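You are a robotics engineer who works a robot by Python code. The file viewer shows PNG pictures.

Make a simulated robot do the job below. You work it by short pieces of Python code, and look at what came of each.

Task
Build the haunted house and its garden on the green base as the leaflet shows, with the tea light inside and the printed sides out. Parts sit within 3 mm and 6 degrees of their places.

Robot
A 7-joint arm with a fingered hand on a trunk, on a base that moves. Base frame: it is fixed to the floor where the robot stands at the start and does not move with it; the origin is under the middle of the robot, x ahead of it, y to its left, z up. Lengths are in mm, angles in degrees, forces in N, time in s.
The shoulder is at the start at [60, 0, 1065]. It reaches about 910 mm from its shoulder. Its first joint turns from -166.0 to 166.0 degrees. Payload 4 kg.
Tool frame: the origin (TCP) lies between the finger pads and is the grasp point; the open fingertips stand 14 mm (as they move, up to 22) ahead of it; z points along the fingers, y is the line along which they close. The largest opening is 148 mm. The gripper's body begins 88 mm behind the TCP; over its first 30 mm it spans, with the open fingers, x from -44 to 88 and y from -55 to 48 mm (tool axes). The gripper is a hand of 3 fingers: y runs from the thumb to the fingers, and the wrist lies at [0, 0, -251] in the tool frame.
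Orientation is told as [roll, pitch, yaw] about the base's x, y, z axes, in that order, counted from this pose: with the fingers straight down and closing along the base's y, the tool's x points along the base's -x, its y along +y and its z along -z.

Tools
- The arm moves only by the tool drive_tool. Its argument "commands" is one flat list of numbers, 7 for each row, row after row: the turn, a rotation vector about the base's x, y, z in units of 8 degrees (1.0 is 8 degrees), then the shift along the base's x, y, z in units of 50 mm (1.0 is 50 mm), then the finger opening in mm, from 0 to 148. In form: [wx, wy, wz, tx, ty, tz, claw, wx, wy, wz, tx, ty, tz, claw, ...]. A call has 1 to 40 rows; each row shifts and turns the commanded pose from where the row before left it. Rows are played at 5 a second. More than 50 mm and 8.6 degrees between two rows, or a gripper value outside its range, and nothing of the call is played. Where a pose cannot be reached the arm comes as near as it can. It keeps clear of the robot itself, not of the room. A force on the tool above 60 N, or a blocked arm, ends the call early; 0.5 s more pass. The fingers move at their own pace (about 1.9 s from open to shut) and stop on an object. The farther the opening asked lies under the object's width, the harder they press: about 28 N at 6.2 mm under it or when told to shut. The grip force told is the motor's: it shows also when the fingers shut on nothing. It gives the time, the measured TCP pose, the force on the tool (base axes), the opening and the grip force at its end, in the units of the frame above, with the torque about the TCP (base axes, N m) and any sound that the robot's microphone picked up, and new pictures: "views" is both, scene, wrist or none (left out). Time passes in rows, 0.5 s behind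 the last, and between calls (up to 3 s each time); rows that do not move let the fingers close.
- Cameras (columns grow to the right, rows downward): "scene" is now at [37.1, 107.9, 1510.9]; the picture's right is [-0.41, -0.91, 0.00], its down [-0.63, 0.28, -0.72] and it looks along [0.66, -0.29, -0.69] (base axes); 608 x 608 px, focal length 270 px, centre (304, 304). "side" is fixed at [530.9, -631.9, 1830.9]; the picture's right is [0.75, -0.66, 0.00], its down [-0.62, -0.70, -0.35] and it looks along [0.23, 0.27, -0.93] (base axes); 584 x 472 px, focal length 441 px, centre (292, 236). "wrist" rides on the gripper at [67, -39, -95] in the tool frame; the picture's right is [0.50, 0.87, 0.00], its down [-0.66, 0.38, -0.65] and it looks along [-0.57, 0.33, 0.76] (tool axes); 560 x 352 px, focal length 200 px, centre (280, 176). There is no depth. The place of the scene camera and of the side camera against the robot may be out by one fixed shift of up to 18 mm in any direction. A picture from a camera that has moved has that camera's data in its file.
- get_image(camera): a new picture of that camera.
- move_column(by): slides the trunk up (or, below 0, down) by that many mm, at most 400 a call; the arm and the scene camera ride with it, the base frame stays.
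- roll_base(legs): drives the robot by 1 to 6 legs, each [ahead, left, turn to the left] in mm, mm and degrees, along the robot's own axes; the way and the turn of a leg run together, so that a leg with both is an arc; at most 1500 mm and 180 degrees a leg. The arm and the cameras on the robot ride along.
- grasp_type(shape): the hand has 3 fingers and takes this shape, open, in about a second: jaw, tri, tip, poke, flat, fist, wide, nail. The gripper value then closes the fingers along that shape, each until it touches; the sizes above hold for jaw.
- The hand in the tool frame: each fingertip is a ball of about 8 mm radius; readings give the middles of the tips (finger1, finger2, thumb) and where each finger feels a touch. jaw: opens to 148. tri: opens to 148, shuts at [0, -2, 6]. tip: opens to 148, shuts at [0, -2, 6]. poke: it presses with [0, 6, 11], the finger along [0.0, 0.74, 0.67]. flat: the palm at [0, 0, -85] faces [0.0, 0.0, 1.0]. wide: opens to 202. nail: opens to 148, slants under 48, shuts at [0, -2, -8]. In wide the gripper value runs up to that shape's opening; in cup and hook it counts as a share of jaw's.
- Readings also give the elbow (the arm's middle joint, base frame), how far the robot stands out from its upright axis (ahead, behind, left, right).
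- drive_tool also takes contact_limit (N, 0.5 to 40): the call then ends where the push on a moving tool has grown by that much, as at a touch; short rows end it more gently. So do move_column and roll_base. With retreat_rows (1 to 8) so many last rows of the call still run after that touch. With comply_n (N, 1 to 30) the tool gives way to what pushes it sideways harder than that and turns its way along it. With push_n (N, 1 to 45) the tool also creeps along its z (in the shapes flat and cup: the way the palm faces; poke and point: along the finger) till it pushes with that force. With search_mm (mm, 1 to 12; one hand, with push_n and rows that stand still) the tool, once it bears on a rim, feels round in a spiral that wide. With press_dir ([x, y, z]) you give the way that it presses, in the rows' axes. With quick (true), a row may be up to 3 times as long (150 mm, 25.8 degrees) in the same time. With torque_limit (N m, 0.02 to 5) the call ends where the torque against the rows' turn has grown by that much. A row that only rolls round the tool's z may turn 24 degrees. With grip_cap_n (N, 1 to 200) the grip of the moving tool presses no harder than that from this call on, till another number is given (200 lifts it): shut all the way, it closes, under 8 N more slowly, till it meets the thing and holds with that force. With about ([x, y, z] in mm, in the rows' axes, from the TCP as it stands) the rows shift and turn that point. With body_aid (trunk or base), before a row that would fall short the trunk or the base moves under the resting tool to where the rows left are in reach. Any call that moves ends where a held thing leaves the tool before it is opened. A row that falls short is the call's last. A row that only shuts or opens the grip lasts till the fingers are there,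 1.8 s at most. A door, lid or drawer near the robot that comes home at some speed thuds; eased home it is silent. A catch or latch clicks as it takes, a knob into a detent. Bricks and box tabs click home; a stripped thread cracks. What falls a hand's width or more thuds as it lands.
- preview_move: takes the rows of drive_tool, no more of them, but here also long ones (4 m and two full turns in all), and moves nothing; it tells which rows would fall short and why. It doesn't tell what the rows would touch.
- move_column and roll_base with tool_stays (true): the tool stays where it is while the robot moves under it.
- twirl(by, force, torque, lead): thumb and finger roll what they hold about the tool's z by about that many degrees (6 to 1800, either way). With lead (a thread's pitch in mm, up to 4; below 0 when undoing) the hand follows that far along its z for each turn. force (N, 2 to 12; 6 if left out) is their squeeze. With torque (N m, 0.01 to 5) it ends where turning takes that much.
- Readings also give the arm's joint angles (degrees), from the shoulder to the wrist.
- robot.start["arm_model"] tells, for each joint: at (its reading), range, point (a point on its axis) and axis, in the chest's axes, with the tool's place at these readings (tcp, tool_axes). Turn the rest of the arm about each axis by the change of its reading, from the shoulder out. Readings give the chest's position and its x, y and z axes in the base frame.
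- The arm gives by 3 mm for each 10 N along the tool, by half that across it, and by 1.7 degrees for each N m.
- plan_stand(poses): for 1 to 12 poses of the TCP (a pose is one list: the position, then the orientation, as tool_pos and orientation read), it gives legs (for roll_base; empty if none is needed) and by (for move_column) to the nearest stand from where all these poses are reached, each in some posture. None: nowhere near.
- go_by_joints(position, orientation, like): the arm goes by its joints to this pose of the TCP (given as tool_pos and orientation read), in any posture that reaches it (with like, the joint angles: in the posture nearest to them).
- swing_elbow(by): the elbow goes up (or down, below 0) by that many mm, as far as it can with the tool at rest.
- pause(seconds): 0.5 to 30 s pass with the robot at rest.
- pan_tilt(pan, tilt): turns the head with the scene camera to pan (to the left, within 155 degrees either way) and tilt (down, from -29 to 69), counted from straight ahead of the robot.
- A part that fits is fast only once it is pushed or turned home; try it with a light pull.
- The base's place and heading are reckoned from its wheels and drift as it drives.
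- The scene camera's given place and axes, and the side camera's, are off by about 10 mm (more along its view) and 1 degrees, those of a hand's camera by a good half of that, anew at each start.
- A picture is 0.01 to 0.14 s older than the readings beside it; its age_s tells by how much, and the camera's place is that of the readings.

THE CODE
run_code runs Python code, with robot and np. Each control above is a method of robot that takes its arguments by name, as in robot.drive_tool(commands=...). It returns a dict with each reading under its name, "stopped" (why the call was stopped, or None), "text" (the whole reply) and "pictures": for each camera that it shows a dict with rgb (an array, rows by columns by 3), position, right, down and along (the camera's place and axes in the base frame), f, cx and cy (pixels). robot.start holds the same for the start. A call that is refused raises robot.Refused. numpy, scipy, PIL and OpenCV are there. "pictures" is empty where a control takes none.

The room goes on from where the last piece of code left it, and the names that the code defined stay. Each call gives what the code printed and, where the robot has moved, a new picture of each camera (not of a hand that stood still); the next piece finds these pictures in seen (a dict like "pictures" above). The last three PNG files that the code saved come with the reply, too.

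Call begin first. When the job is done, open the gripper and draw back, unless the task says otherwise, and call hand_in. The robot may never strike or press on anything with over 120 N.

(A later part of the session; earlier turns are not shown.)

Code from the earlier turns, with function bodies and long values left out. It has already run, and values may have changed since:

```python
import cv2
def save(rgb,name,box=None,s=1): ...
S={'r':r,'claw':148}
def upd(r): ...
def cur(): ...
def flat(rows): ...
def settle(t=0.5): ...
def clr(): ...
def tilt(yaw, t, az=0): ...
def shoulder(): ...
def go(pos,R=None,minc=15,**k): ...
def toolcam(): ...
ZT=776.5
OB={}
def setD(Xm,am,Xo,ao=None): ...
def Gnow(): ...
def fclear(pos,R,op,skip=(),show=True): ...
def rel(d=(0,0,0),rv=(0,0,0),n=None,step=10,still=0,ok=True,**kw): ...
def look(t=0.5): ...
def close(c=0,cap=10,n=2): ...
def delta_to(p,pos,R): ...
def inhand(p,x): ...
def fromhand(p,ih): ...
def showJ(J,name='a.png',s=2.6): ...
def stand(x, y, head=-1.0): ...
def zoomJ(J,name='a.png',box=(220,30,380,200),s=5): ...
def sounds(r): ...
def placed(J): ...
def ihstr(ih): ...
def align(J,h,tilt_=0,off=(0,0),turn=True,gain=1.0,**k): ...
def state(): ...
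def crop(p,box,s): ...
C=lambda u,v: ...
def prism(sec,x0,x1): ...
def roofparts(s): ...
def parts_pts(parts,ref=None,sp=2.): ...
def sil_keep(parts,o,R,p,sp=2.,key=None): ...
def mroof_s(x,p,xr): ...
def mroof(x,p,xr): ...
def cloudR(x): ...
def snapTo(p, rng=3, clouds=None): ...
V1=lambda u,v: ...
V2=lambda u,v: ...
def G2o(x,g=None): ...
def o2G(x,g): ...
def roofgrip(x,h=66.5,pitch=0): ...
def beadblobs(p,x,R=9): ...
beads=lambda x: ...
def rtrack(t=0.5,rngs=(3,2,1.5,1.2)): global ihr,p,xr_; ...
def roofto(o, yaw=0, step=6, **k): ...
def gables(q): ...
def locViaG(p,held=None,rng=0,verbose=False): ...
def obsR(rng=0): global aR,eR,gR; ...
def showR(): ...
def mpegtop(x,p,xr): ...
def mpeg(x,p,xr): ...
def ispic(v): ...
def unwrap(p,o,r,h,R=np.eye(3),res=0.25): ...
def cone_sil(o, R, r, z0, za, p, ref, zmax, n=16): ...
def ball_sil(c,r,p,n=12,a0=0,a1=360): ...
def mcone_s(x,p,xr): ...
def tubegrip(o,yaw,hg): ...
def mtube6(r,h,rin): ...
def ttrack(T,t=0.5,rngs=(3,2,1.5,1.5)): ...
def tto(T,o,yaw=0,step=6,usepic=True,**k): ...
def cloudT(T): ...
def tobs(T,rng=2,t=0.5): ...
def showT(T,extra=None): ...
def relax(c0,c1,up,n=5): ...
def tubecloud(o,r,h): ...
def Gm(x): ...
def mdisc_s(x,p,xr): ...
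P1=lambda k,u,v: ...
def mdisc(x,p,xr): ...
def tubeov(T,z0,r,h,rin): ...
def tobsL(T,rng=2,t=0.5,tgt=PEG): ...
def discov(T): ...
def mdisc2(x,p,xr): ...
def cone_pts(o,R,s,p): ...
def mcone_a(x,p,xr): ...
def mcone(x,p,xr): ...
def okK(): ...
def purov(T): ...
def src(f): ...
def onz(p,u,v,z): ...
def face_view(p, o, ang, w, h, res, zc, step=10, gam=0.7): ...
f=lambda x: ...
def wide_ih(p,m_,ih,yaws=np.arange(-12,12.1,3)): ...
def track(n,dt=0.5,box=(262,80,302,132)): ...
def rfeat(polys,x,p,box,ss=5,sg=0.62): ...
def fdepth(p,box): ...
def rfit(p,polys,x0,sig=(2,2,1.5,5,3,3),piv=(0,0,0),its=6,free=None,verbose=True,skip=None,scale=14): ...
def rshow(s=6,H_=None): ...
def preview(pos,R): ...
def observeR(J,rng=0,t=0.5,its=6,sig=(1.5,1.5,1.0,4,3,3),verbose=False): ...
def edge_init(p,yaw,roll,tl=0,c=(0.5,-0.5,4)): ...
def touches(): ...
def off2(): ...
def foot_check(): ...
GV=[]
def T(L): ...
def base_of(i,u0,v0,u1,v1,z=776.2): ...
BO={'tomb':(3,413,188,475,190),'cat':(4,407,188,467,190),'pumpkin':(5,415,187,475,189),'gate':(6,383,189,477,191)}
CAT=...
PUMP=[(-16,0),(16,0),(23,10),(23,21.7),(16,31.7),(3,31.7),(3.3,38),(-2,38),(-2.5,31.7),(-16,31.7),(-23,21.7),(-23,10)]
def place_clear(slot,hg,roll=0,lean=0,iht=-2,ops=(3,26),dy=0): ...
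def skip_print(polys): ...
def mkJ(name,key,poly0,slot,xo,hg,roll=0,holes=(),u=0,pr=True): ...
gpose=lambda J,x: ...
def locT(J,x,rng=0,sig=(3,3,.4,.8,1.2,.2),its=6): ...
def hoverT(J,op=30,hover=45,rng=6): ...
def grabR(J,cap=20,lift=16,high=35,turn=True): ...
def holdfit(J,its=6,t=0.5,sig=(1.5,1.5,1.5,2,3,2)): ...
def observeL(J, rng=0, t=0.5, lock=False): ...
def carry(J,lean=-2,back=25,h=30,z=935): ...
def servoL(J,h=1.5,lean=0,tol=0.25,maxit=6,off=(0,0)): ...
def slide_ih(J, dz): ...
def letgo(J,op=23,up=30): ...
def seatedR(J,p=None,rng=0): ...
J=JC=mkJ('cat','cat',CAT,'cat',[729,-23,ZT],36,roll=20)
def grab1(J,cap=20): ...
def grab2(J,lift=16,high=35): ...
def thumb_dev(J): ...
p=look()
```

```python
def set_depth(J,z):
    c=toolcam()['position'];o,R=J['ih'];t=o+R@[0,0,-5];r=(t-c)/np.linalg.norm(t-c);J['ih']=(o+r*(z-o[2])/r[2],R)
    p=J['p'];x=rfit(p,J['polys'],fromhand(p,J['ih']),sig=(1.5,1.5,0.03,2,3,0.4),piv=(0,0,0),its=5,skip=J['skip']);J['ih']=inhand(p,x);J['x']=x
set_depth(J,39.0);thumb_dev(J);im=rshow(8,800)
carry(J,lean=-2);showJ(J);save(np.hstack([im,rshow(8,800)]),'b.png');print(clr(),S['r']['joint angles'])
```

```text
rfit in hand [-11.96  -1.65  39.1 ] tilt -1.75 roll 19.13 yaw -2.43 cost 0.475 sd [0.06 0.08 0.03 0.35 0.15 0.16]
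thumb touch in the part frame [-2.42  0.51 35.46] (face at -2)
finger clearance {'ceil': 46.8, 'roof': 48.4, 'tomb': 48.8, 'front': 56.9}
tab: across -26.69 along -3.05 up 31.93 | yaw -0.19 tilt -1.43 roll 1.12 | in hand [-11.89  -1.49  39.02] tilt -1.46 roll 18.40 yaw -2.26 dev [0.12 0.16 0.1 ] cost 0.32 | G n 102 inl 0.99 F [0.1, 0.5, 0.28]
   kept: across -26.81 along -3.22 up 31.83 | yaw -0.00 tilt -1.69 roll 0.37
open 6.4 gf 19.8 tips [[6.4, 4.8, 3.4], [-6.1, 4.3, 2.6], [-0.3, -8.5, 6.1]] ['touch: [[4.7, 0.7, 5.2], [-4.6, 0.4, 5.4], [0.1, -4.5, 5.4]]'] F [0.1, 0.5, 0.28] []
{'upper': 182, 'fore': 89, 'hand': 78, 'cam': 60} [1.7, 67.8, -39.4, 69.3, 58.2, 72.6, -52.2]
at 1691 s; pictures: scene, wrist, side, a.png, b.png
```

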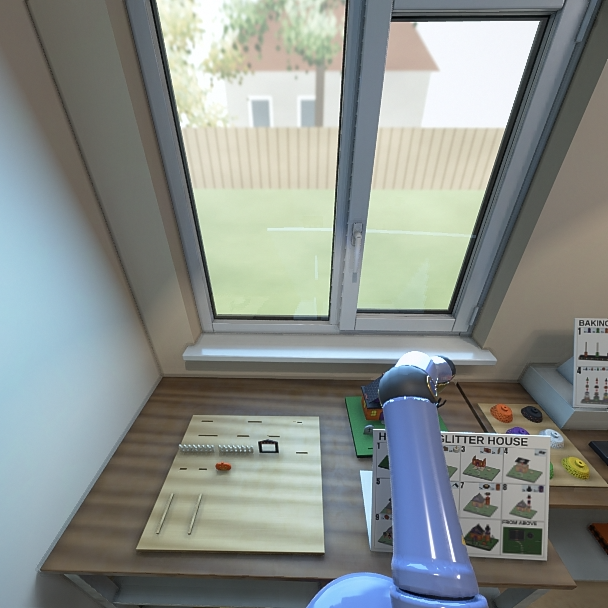

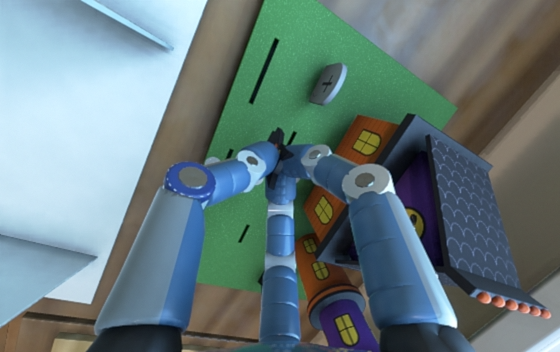

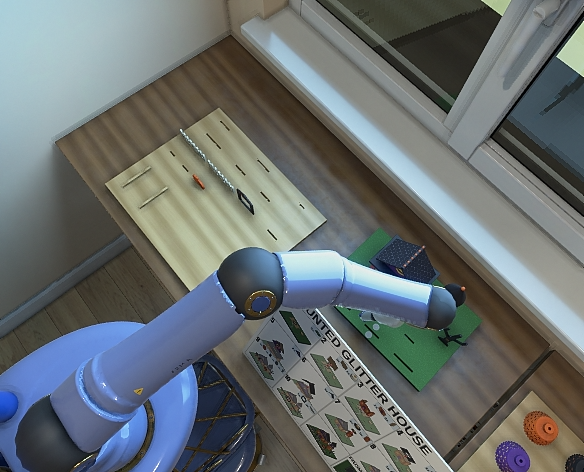

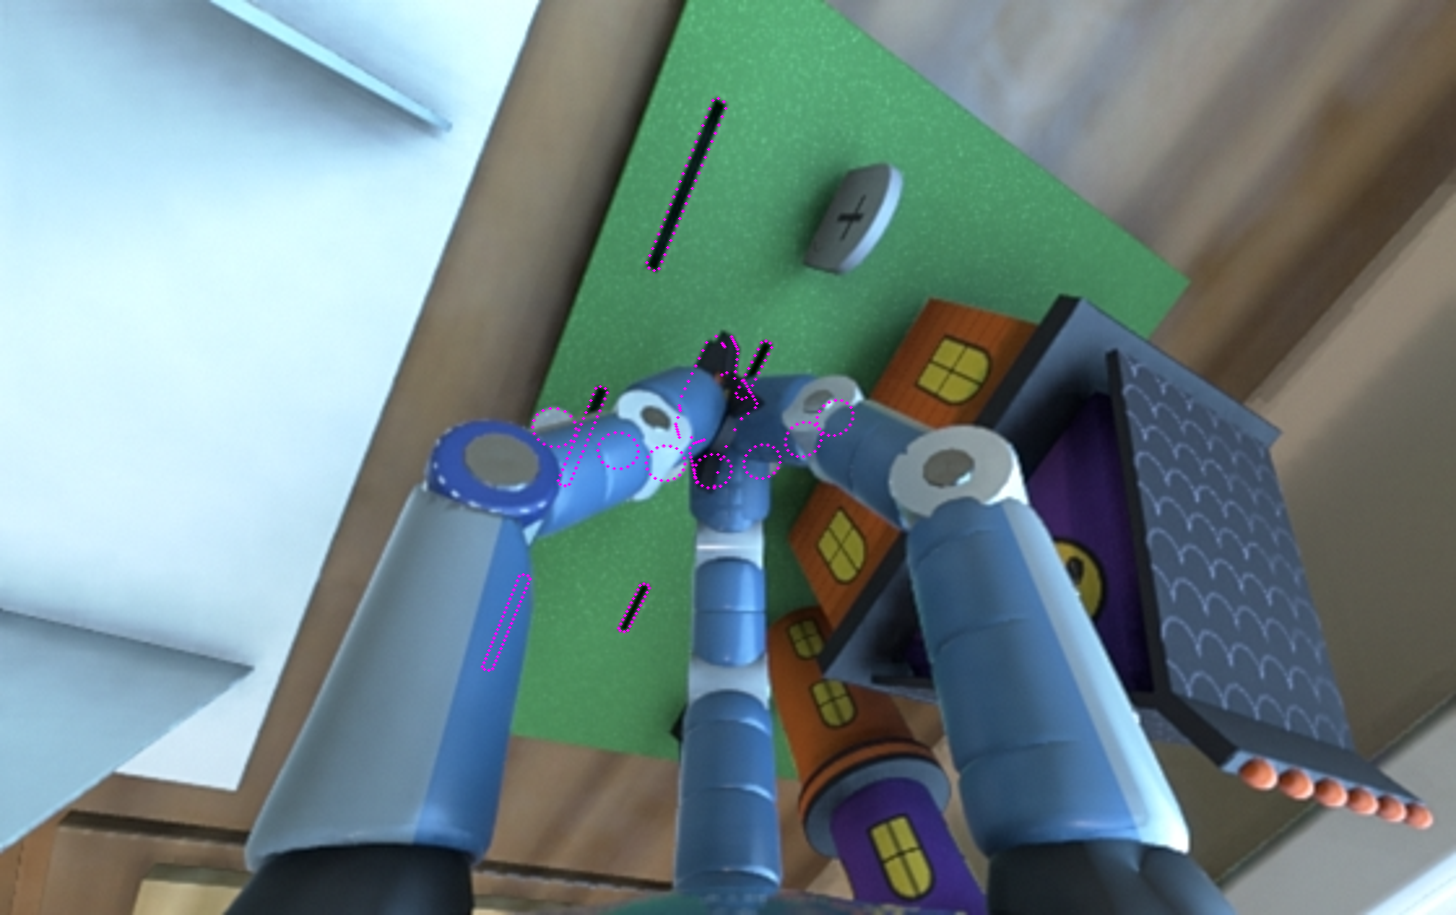

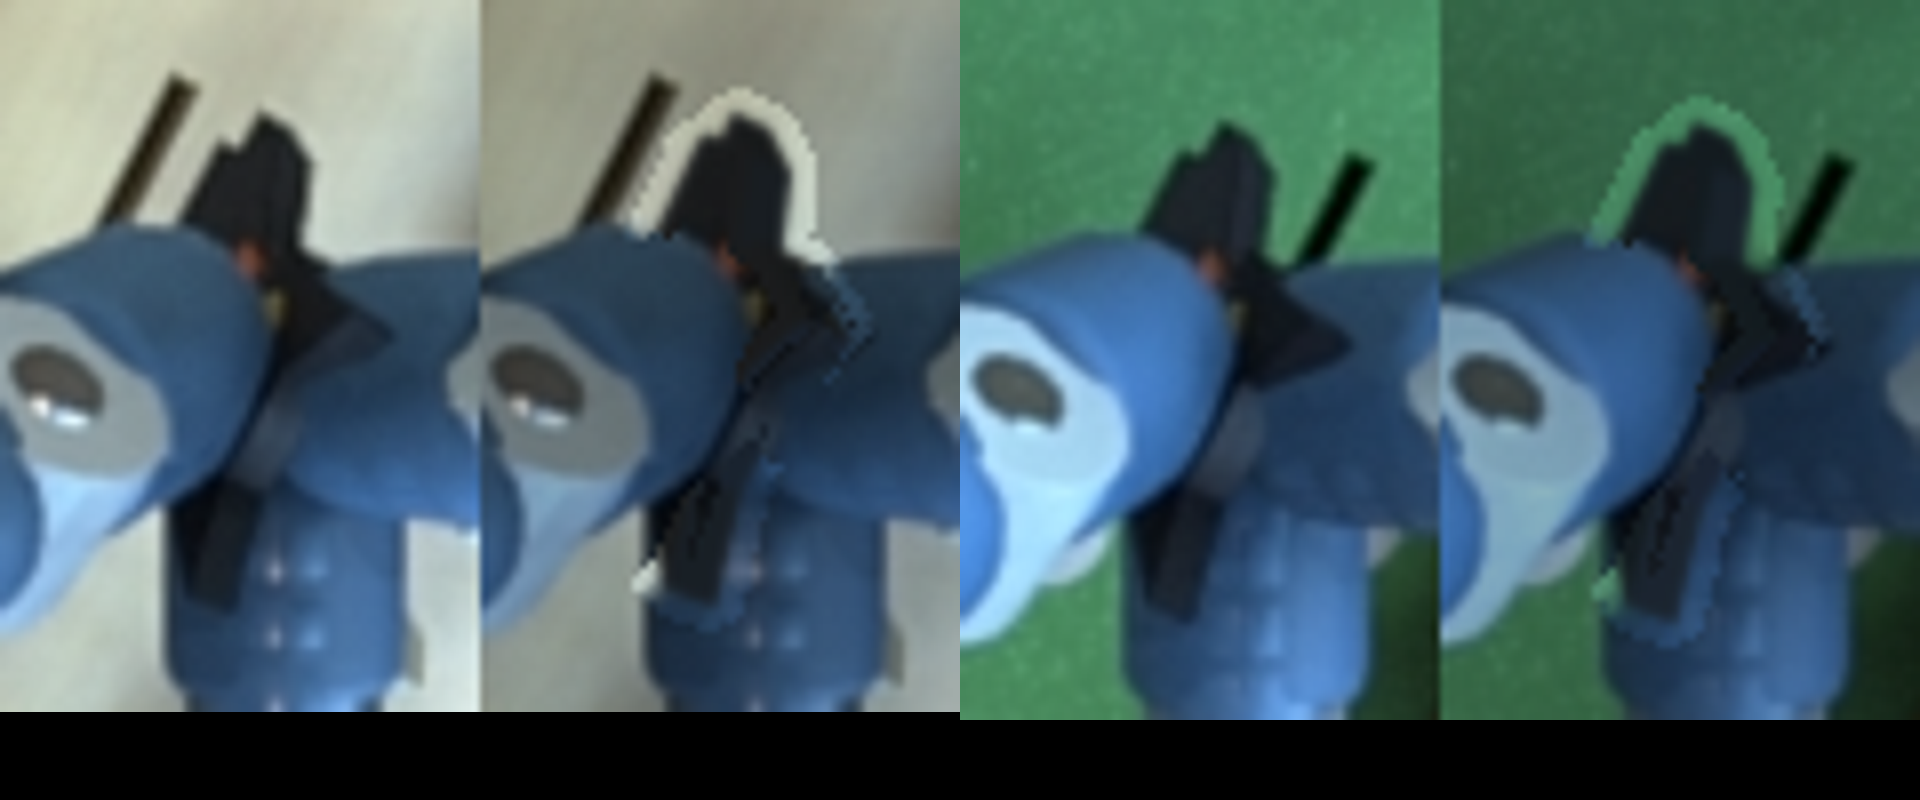

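```python
def catpoly(v):
    h=[(v[0],0),(v[1],v[2]),(v[3],v[4]),(v[5],33),(v[6],38),(v[7],42.5),(v[8],v[9]),(4.5,v[10])]
    return [(-h[0][0],0)]+h+[(0,v[10]+0.6)]+[(-a,b) for a,b in h[:0:-1]]
v=np.array([16.5,15,16,8.7,27,11.4,11.8,11,11.8,53.5,46.]);pT=J['p0'];o,a=base_of(*BO['cat'])
PX=[[pT,J['x0'].copy()],[GV[4],np.r_[o,-2.5,0,0]],[GV[3],np.r_[o+[0.5,0,0],-2.5,0,0]]]
def rcost(p,polys,x,skip=None):
    rfit(p,polys,x,sig=[1e-3]*6,its=1,verbose=False,skip=skip);return rfit.info['cost']
def refit_all(v):
    for q in PX: q[1]=rfit(q[0],[catpoly(v)],q[1],sig=(2,2,.15,.5,.7,.2),its=5,verbose=False,skip=skip_print([catpoly(v)]))
def resid(v,v0):
    out=[]
    for q in CACHE:
        p,x,box,roi,B,If,col=q;f=rfeat([catpoly(v)],x,p,box)[roi];out.append((f@col+(1-f[:,0]-f[:,1])[:,None]*B[roi]-If[roi]).ravel())
    return np.concatenate(out)
v0=v.copy()
for it in range(4):
    refit_all(v);CACHE=[]
    for p,x in PX:
        rcost(p,[catpoly(v)],x);box=rfit.info['box'];I=rfit.info['I'];f=rfeat([catpoly(v)],x,p,box);sil=((f[...,0]+f[...,1])>0.3).astype(np.uint8);k=lambda r:cv2.getStructuringElement(cv2.MORPH_ELLIPSE,(2*r+1,)*2)
        roi=(cv2.dilate(sil,k(3))>0)&~skip_print([catpoly(v)])(p,box,x)&(fdepth(p,box)>9e3);B=cv2.inpaint(I,cv2.dilate(sil,k(2)),2,cv2.INPAINT_TELEA).astype(np.float32);If=I.astype(np.float32);ff=f[roi]
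        col=np.linalg.solve(ff.T@ff+np.eye(4)*.1,ff.T@(If[roi]-(1-ff[:,0]-ff[:,1])[:,None]*B[roi]));CACHE.append((p,x,box,roi,B,If,col))
    r=resid(v,v0);w=1/(1+(r/18)**2)/30**2;Jm=np.array([(resid(v+np.eye(len(v))[k]*.4,v0)-resid(v-np.eye(len(v))[k]*.4,v0))/.8 for k in range(len(v))]).T
    v=v-1.3*np.linalg.solve(Jm.T@(Jm*w[:,None])+np.eye(len(v))/1.0,Jm.T@(w*r)+(v-v0)/1.0);print(v)
refit_all(v);ims=[]
for p,x in PX: print(x,rcost(p,[catpoly(v)],x));ims.append(rshow(5,560))
CAT2=catpoly(v);J2=mkJ('cat','cat',CAT2,'cat',[729,-23,ZT],37,roll=20)
for k in('poly0','poly','polys','polys0','m','m0','skip','skip0'): J[k]=J2[k]
for pp in(J['p'],J['p']):
    x=rfit(pp,J['polys'],fromhand(pp,J['ih']),sig=(1.5,1.5,0.5,2,3,2),piv=(0,0,37),its=7,skip=J['skip'])
ims.append(rshow(5,560));save(np.hstack(ims),'a.png')
```

```text
[16.63 15.36 15.64  8.61 26.97 11.46 11.61 11.01 11.83 53.59 45.97]
[16.59 15.48 15.36  8.57 26.87 11.48 11.58 11.03 11.89 53.58 46.01]
[16.57 15.61 14.97  8.49 26.82 11.54 11.58 11.09 11.92 53.63 46.04]
[16.6  15.57 15.11  8.4  26.72 11.55 11.55 11.06 11.91 53.69 46.07]
[730.36 -24.85 776.62  -1.52   0.06   0.23] 0.3370350015364461
[729.48 -24.32 776.08  -1.47   0.71  -0.02] 0.5940645955731297
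[728.09 -25.52 776.43  -5.19   0.65   0.23] 0.5358060915878599
rfit in hand [-12.5   -1.56  38.87] tilt -1.41 roll 19.74 yaw -1.16 cost 0.289 sd [0.17 0.16 0.44 0.61 0.22 0.26]
rfit in hand [-12.5   -1.56  38.87] tilt -1.41 roll 19.74 yaw -1.16 cost 0.289 sd [0.17 0.16 0.44 0.61 0.22 0.26]
at 1691 s; pictures: none, as the robot has not moved
```

```python
J['ih']=inhand(J['p'],x);observeL(J)
align(J,12,tilt_=-2,off=(-2,0),contact_limit=2,ok=False);observeL(J);fclear(*cur(),4)
print(servoL(J,2.0,-1.5));fclear(*cur(),4)
r=rel([0,0,-7],step=0.5,contact_limit=1.5);print(sounds(r));observeL(J)
zoomJ(J,'a.png',box=(245,105,325,200),s=8)
```

```text
tab: across -26.80 along -4.04 up 32.00 | yaw -1.41 tilt -1.34 roll -0.46 | in hand [-12.53  -1.6   38.77] tilt -1.42 roll 20.00 yaw -1.01 dev [-0.04 -0.11  0.08] cost 0.30 | G n 100 inl 0.99 F [0.18, 0.27, 0.12]
   kept: across -26.76 along -3.94 up 31.92 | yaw -1.26 tilt -1.33 roll -0.19
tab: across -2.96 along 0.22 up 12.21 | yaw -2.08 tilt -0.11 roll 0.12 | in hand [-12.15  -2.92  39.04] tilt 0.65 roll 19.42 yaw 0.70 dev [-1.72  0.48 -0.01] cost 0.24 | G n 101 inl 0.98 F [0.05, -0.27, -0.21]
   kept: across -1.25 along -0.26 up 12.29 | yaw -0.21 tilt -2.17 roll -0.25
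finger clearance {'ceil': 15.0, 'roof': 23.3, 'front': 25.3, 'sideR': 30.6}
tab: across -1.10 along 0.25 up 4.11 | yaw -1.32 tilt -0.50 roll 0.32 | in hand [-12.3   -2.46  38.95] tilt -0.10 roll 19.73 yaw 0.44 dev [-1.12  0.24  0.01] cost 0.21 | G n 99 inl 0.98 F [-0.23, -0.07, -0.3]
   kept: across 0.02 along 0.02 up 4.13 | yaw 0.28 tilt -1.82 roll 0.27
tab: across -0.36 along 1.06 up 1.67 | yaw -0.69 tilt -1.12 roll 0.18 | in hand [-12.39  -2.    38.92] tilt -0.75 roll 19.89 yaw -0.17 dev [-0.55  0.1  -0.  ] cost 0.20 | G n 96 inl 0.99 F [0.4, -0.19, 0.02]
   kept: across 0.19 along 0.95 up 1.69 | yaw 0.30 tilt -1.79 roll 0.29
tab: across -1.01 along 0.09 up 2.17 | yaw -0.36 tilt -1.27 roll 0.03 | in hand [-12.39  -1.84  38.89] tilt -0.99 roll 20.00 yaw -0.50 dev [-0.35  0.06  0.02] cost 0.16 | G n 97 inl 0.97 F [-0.25, 0.1, 0.02]
   kept: across -0.66 along 0.03 up 2.15 | yaw 0.30 tilt -1.69 roll 0.28
tab: across -1.03 along 0.12 up 2.02 | yaw -0.47 tilt -1.15 roll 0.12 | in hand [-12.41  -1.86  38.94] tilt -0.87 roll 19.92 yaw -0.40 dev [-0.4   0.09 -0.03] cost 0.17 | G n 98 inl 0.97 F [0.49, 0.37, -0.3]
   kept: across -0.63 along 0.03 up 2.06 | yaw 0.29 tilt -1.70 roll 0.28
tab: across -0.63 along 0.36 up 1.72 | yaw -1.43 tilt -0.29 roll 0.44 | in hand [-12.25  -2.46  39.02] tilt -0.01 roll 19.52 yaw 0.56 dev [-1.14  0.34 -0.03] cost 0.20 | G n 97 inl 0.99 F [-0.2, 0.03, 0.03]
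   kept: across 0.51 along 0.02 up 1.79 | yaw 0.29 tilt -1.70 roll 0.18
tab: across -0.65 along 0.24 up 1.80 | yaw -1.46 tilt -0.38 roll 0.14 | in hand [-12.27  -2.49  38.9 ] tilt -0.10 roll 19.83 yaw 0.59 dev [-1.15  0.23  0.07] cost 0.20 | G n 96 inl 0.99 F [0.08, 0.29, 0.23]
   kept: across 0.51 along 0.02 up 1.76 | yaw 0.30 tilt -1.70 roll 0.19
False
finger clearance {'ceil': 11.2, 'front': 19.8, 'roof': 20.5, 'sideR': 25.7}
[]
tab: across 0.84 along -0.36 up -5.39 | yaw 0.61 tilt -1.87 roll 0.34 | in hand [-12.27  -0.79  38.9 ] tilt -1.55 roll 19.62 yaw -1.47 dev [0.8  0.23 0.03] cost 0.19 | G n 98 inl 0.99 F [-0.27, -0.33, -0.08]
   kept: across 0.04 along -0.60 up -5.44 | yaw 0.32 tilt -1.72 roll 0.24
at 1704 s; pictures: scene, wrist, side, a.png
```

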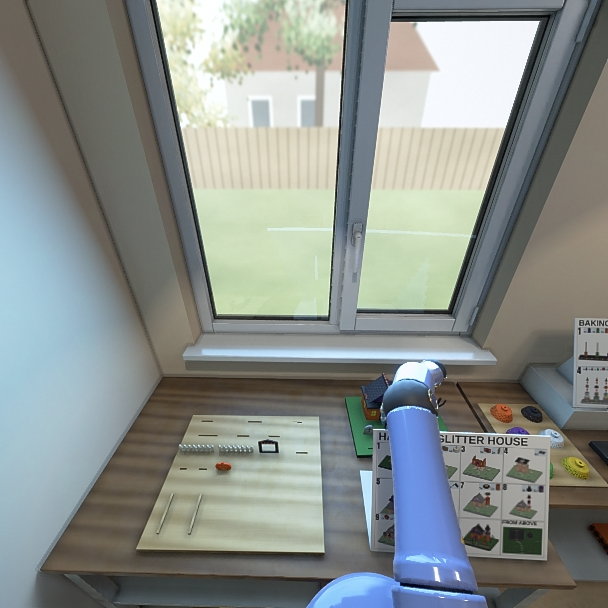

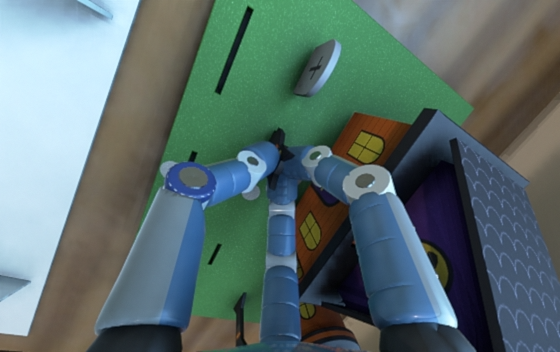

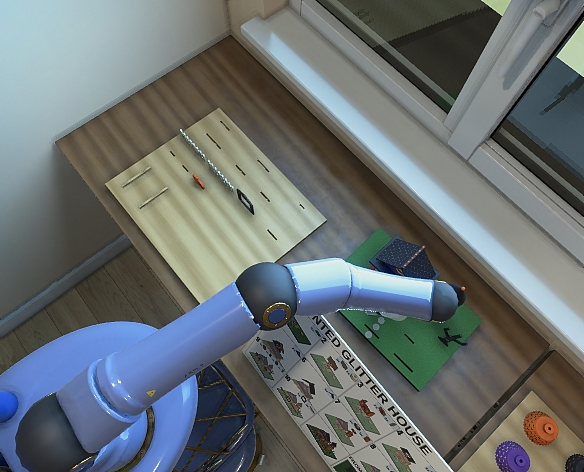

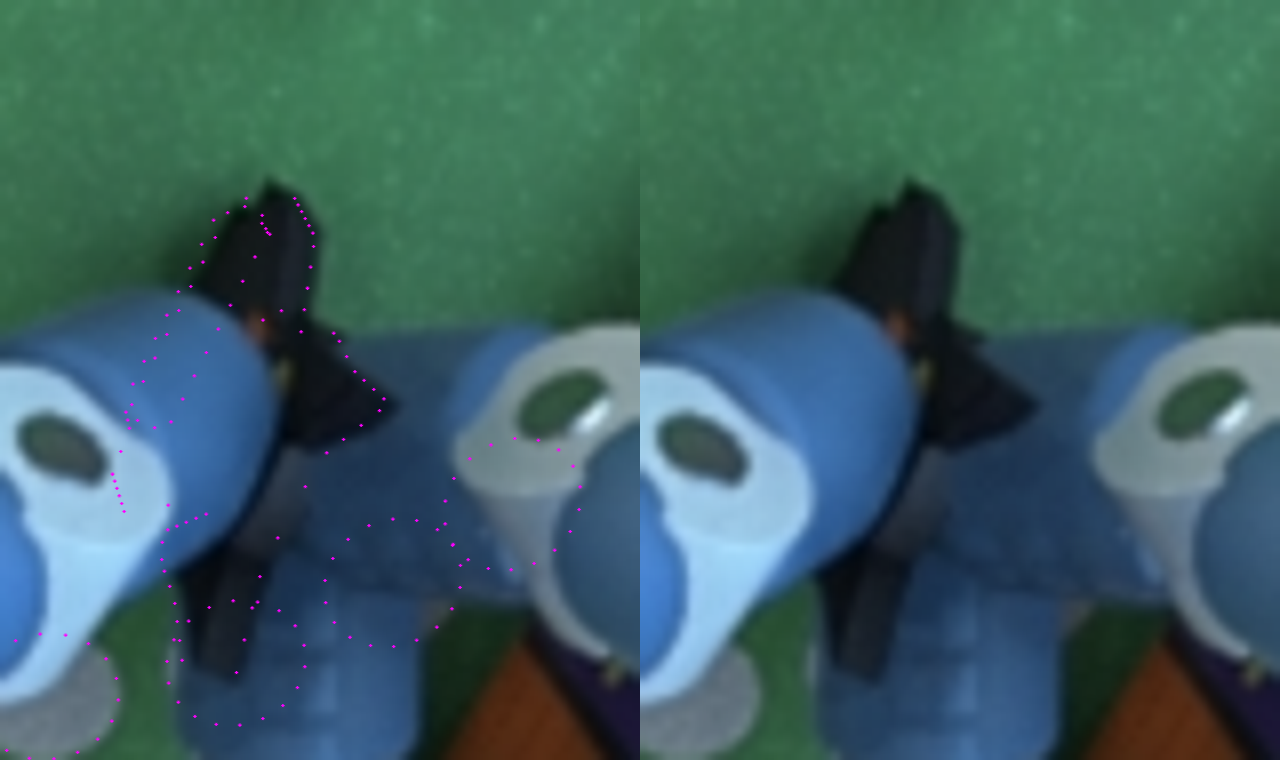

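```python
r=rel([0,0,-7.5],step=0.5,contact_limit=2.5);print(sounds(r));observeL(J);state();c=fclear(*cur(),23)
def letgo(J,op=23,up=34):
    f=S['r']['mean force'][2]
    if f>1.2: rel([0,0,(f-0.6)*0.3])
    S['claw']=op;upd(robot.drive_tool(commands=flat([[0]*6+[c] for c in np.linspace(5,op,6)]+[[0]*6+[op]]*2)));settle(0.6);state()
    if touches() is not None: print('still touching');return False
    tp,tR=cur();print(min(min(fclear(tp+[0,0,dz],tR,op,show=False).values(),default=99) for dz in range(0,up+1,4)))
    rel([-0.6,0,up],step=2.5,contact_limit=3,ok=False);return True
if J['e'][2]<-8.5 and min(c.values())>3:
    if letgo(J): seatedR(J);placed(J);save(rshow(8),'a.png')
```

```text
STOP stopped in row 14: the force on the tool changed by as much as was asked; the commanded pose now lies on the row's line, as far along as the tool got
[]
tab: across 1.03 along -0.12 up -10.83 | yaw 0.83 tilt -1.82 roll 0.19 | in hand [-12.38  -0.64  38.97] tilt -1.56 roll 19.77 yaw -1.67 dev [ 0.94  0.12 -0.08] cost 0.21 | G n 100 inl 0.98 F [-0.45, -0.06, 0.77]
   kept: across 0.09 along -0.24 up -10.77 | yaw 0.33 tilt -1.68 roll 0.25
open 6.7 gf 20.2 tips [[5.0, 5.7, 3.2], [-4.7, 5.5, 2.3], [-0.1, -9.5, 5.2]] ['touch: [-, -, [-0.4, -4.4, 4.8]]'] F [-0.45, -0.06, 0.77] []
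finger clearance {'ceil': 7.0, 'front': 14.3, 'roof': 17.6, 'sideR': 19.1}
open 23.8 gf 0.0 tips [[17.0, 10.1, 5.9], [-16.7, 9.4, 5.6], [0.2, -18.6, 5.4]] [] F [0.01, -0.33, 0.02] []
6.2
cat offset [-0.09 -0.16 -0.98] angles [-0.02 -0.14  0.1 ] cost 0.16 G n 116
at 1714 s; pictures: scene, wrist, side, a.png
```

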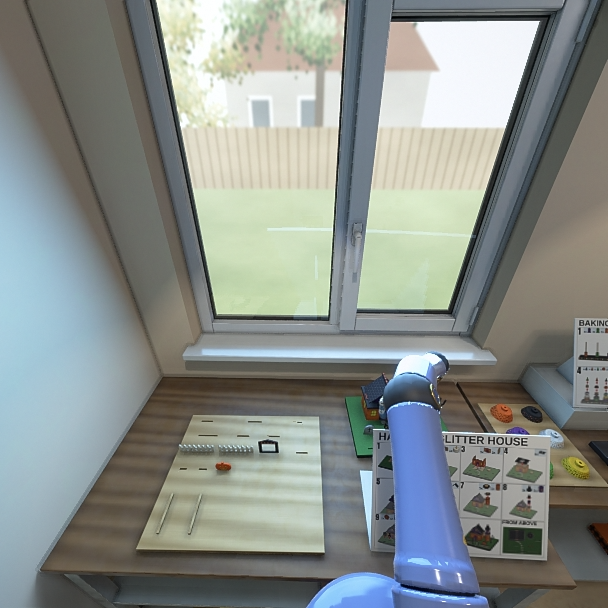

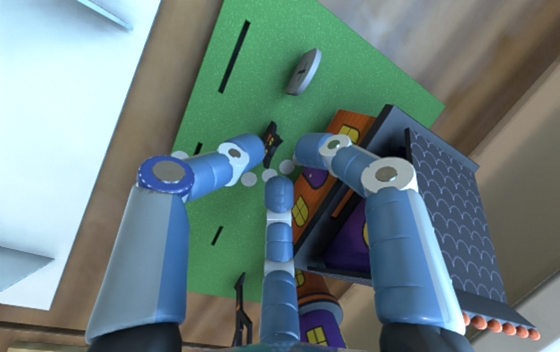

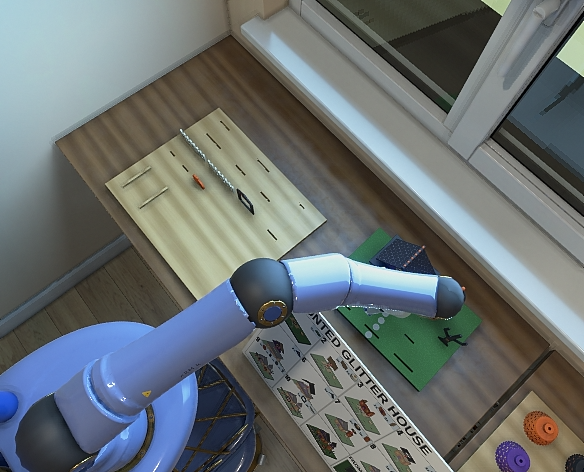

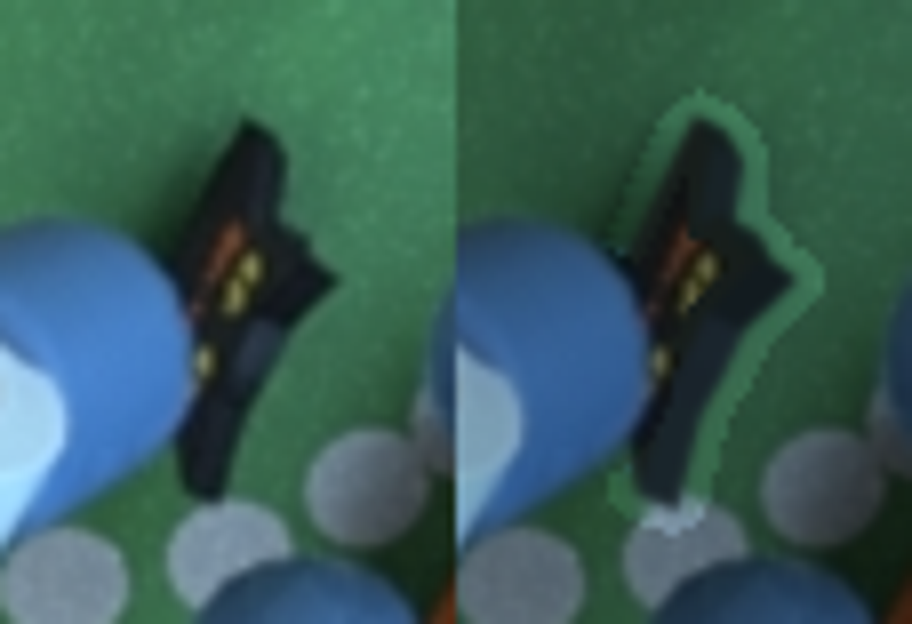

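```python
rel([-3,0,10],step=4,contact_limit=3,ok=False);go(cur()[0]+[-28,0,12],step=10);go(cur()[0]+[0,0,55],step=15);go([785,-300,945],tilt(-90,0),claw=30)
J=JP=mkJ('pumpkin','pumpkin',PUMP,'pumpkin',[726,-89,ZT],20)
g=Gnow();place_clear('pumpkin',20,0,-1.5,ops=(3,23))
go([735,-150,925],tilt(-90,0))
hoverT(J,rng=9);save(rshow(8),'a.png');print(S['r']['joint angles'],S['r']['elbow'],shoulder())
```

```text
pumpkin 20 roll 0 lean -1.5 dy 0 reach 632 {'ceil': 9.9, 'tree': 12.4, 'coneT': 18.6, 'front': 19.5} {'upper': 146, 'fore': 57, 'hand': 114, 'cam': 123}
finger clearance {'fenceA': 22.6, 'fenceB': 22.6, 'gate': 52.5}
reach 599.951449988168
part [727.31 -90.17 776.44  -2.26  -0.15  -0.03] cost 0.36 to grip [  0.51  -1.06 -43.55] [-0.48  0.26  0.38]
[-62.8, 70.9, -43.7, 65.9, 48.9, 60.4, 16.9] [452.7, -194.0, 1235.1] [ 271.37 -464.84 1149.69]
at 1724 s; pictures: scene, wrist, side, a.png
```

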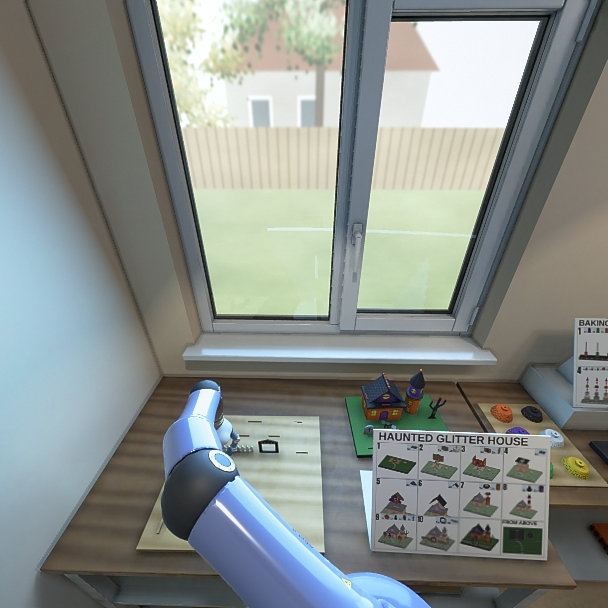

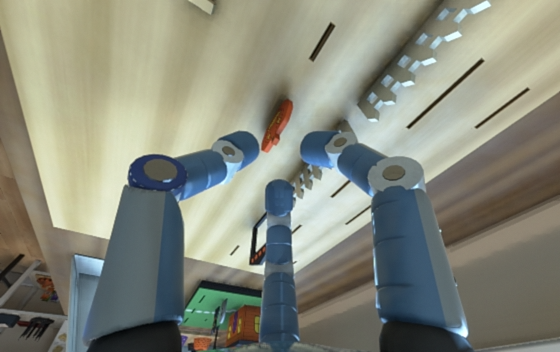

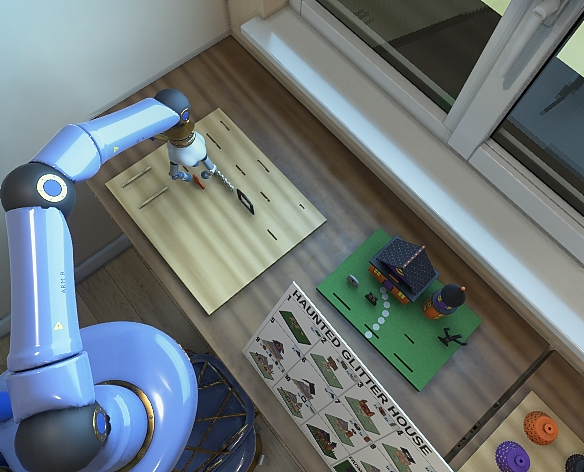

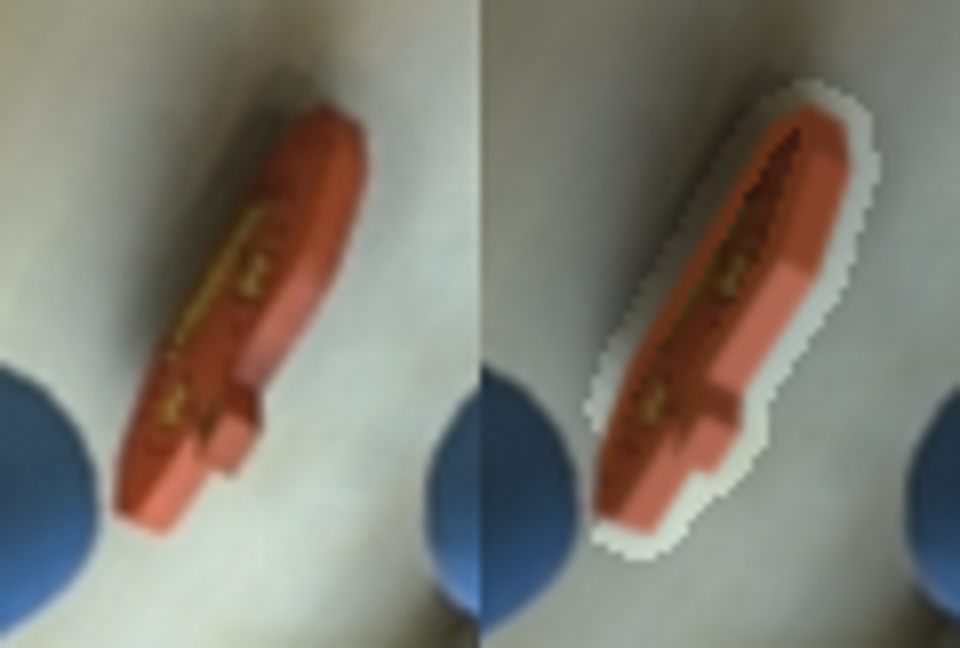

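```python
grab1(J);t=S['r']['fingertips']
if abs(t[0][0]+t[1][0])<4 and S['r']['finger_force']>12: grab2(J)
```

```text
part [726.65 -89.82 776.06  -1.82   0.06   0.04] cost 0.30 to grip [  1.54  -0.8  -20.12] [0.15 0.17 0.27]
part [727.12 -90.8  776.54  -1.84   0.25   0.07] cost 0.31 to grip [-0.23 -0.65  0.33] [0.11 0.13 0.24]
in hand [-0.62 -3.07 25.66] tilt 0.38 roll -0.18 yaw -0.24
drift [  0.89 -25.54  -1.5 ]
open 4.0 gf 20.5 tips [[5.4, 4.8, 5.1], [-4.3, 4.3, 4.5], [0.3, -10.1, 5.9]] F [-0.81, -0.18, -0.24] ['touch: [-, -, [0.6, -5.1, 6.5]]']
open 4.0 gf 20.5 tips [[5.4, 4.8, 5.1], [-4.3, 4.3, 4.5], [0.3, -10.1, 5.9]] ['touch: [-, -, [-1.0, -4.8, 5.9]]'] F [-0.79, 0.09, 0.11] []
open 4.1 gf 20.0 tips [[5.4, 4.8, 5.1], [-4.3, 4.3, 4.5], [0.3, -10.1, 5.9]] ['touch: [-, -, [-0.5, -4.1, 4.4]]'] F [0.51, -0.49, 0.3] []
rfit in hand [-1.14 -1.82 24.52] tilt -1.64 roll -0.61 yaw -0.92 cost 0.570 sd [0.1  0.15 0.27 0.24 0.1  0.23]
rfit in hand [-1.06 -1.78 24.32] tilt -1.68 roll -0.61 yaw -1.21 cost 0.569 sd [0.09 0.17 0.3  0.28 0.13 0.29]
open 4.1 gf 20.1 tips [[5.4, 4.8, 5.1], [-4.3, 4.3, 4.5], [0.3, -10.1, 5.9]] ['touch: [-, -, [-0.1, -5.6, 5.2]]'] F [0.11, 0.43, -0.04] []
thumb touch in the part frame [-2.49  0.89 19.4 ] (face at -2)
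at 1742 s; pictures: scene, wrist, side, a.png
```

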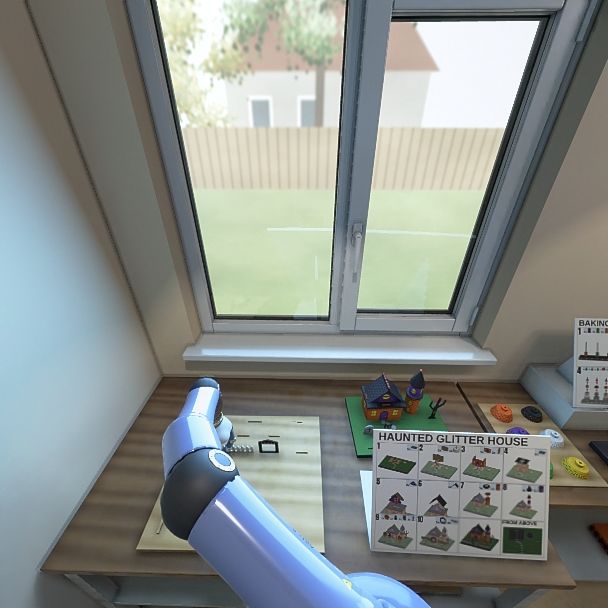

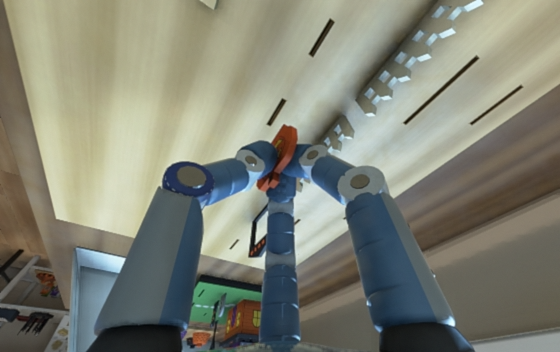

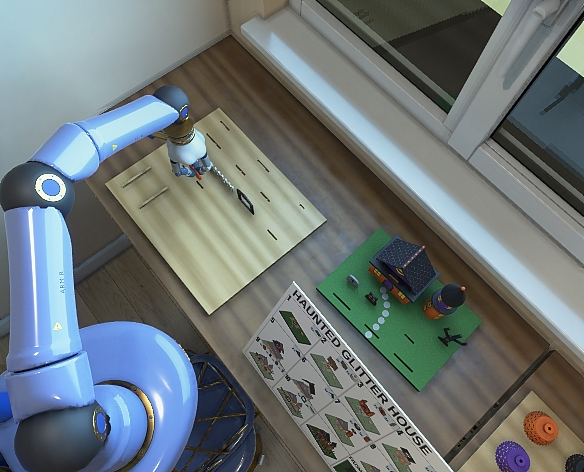

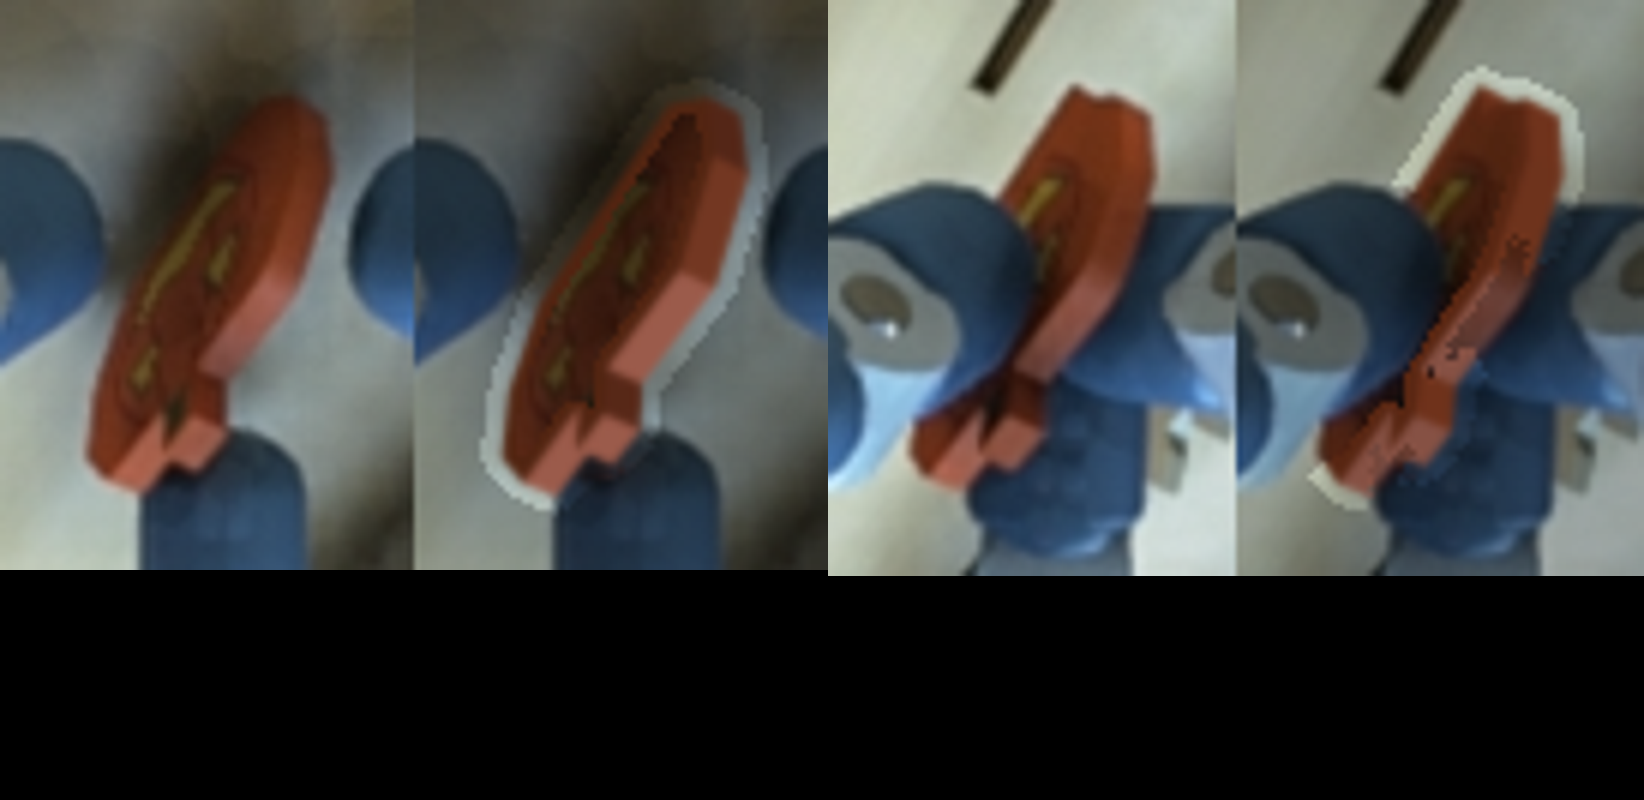

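```python
set_depth(J,23.6)
carry(J,lean=-1.5);showJ(J);save(rshow(8,800),'b.png');print(clr(),S['r']['joint angles'])
```

```text
rfit in hand [-0.63 -2.04 23.6 ] tilt -1.69 roll -0.77 yaw -1.33 cost 0.563 sd [0.06 0.08 0.03 0.23 0.11 0.2 ]
finger clearance {'ceil': 44.1, 'tree': 44.3, 'roof': 53.9, 'coneT': 54.9}
tab: across -25.20 along -0.49 up 31.36 | yaw -0.67 tilt -1.60 roll 0.08 | in hand [-0.22 -1.93 23.51] tilt -1.92 roll -0.96 yaw -1.00 dev [0.16 0.44 0.08] cost 0.48 | G n 177 inl 0.99 F [0.1, 0.39, -0.15]
   kept: across -25.37 along -0.93 up 31.28 | yaw -0.33 tilt -1.37 roll -0.11
open 4.1 gf 19.8 tips [[5.4, 4.8, 5.1], [-4.3, 4.3, 4.5], [0.3, -10.1, 5.9]] ['touch: [-, -, [0.1, -5.5, 5.2]]'] F [0.1, 0.39, -0.15] []
{'upper': 157, 'fore': 85, 'hand': 86, 'cam': 85} [4.5, 72.5, -43.7, 61.6, 47.2, 61.9, -48.1]
at 1755 s; pictures: scene, wrist, side, a.png, b.png
```

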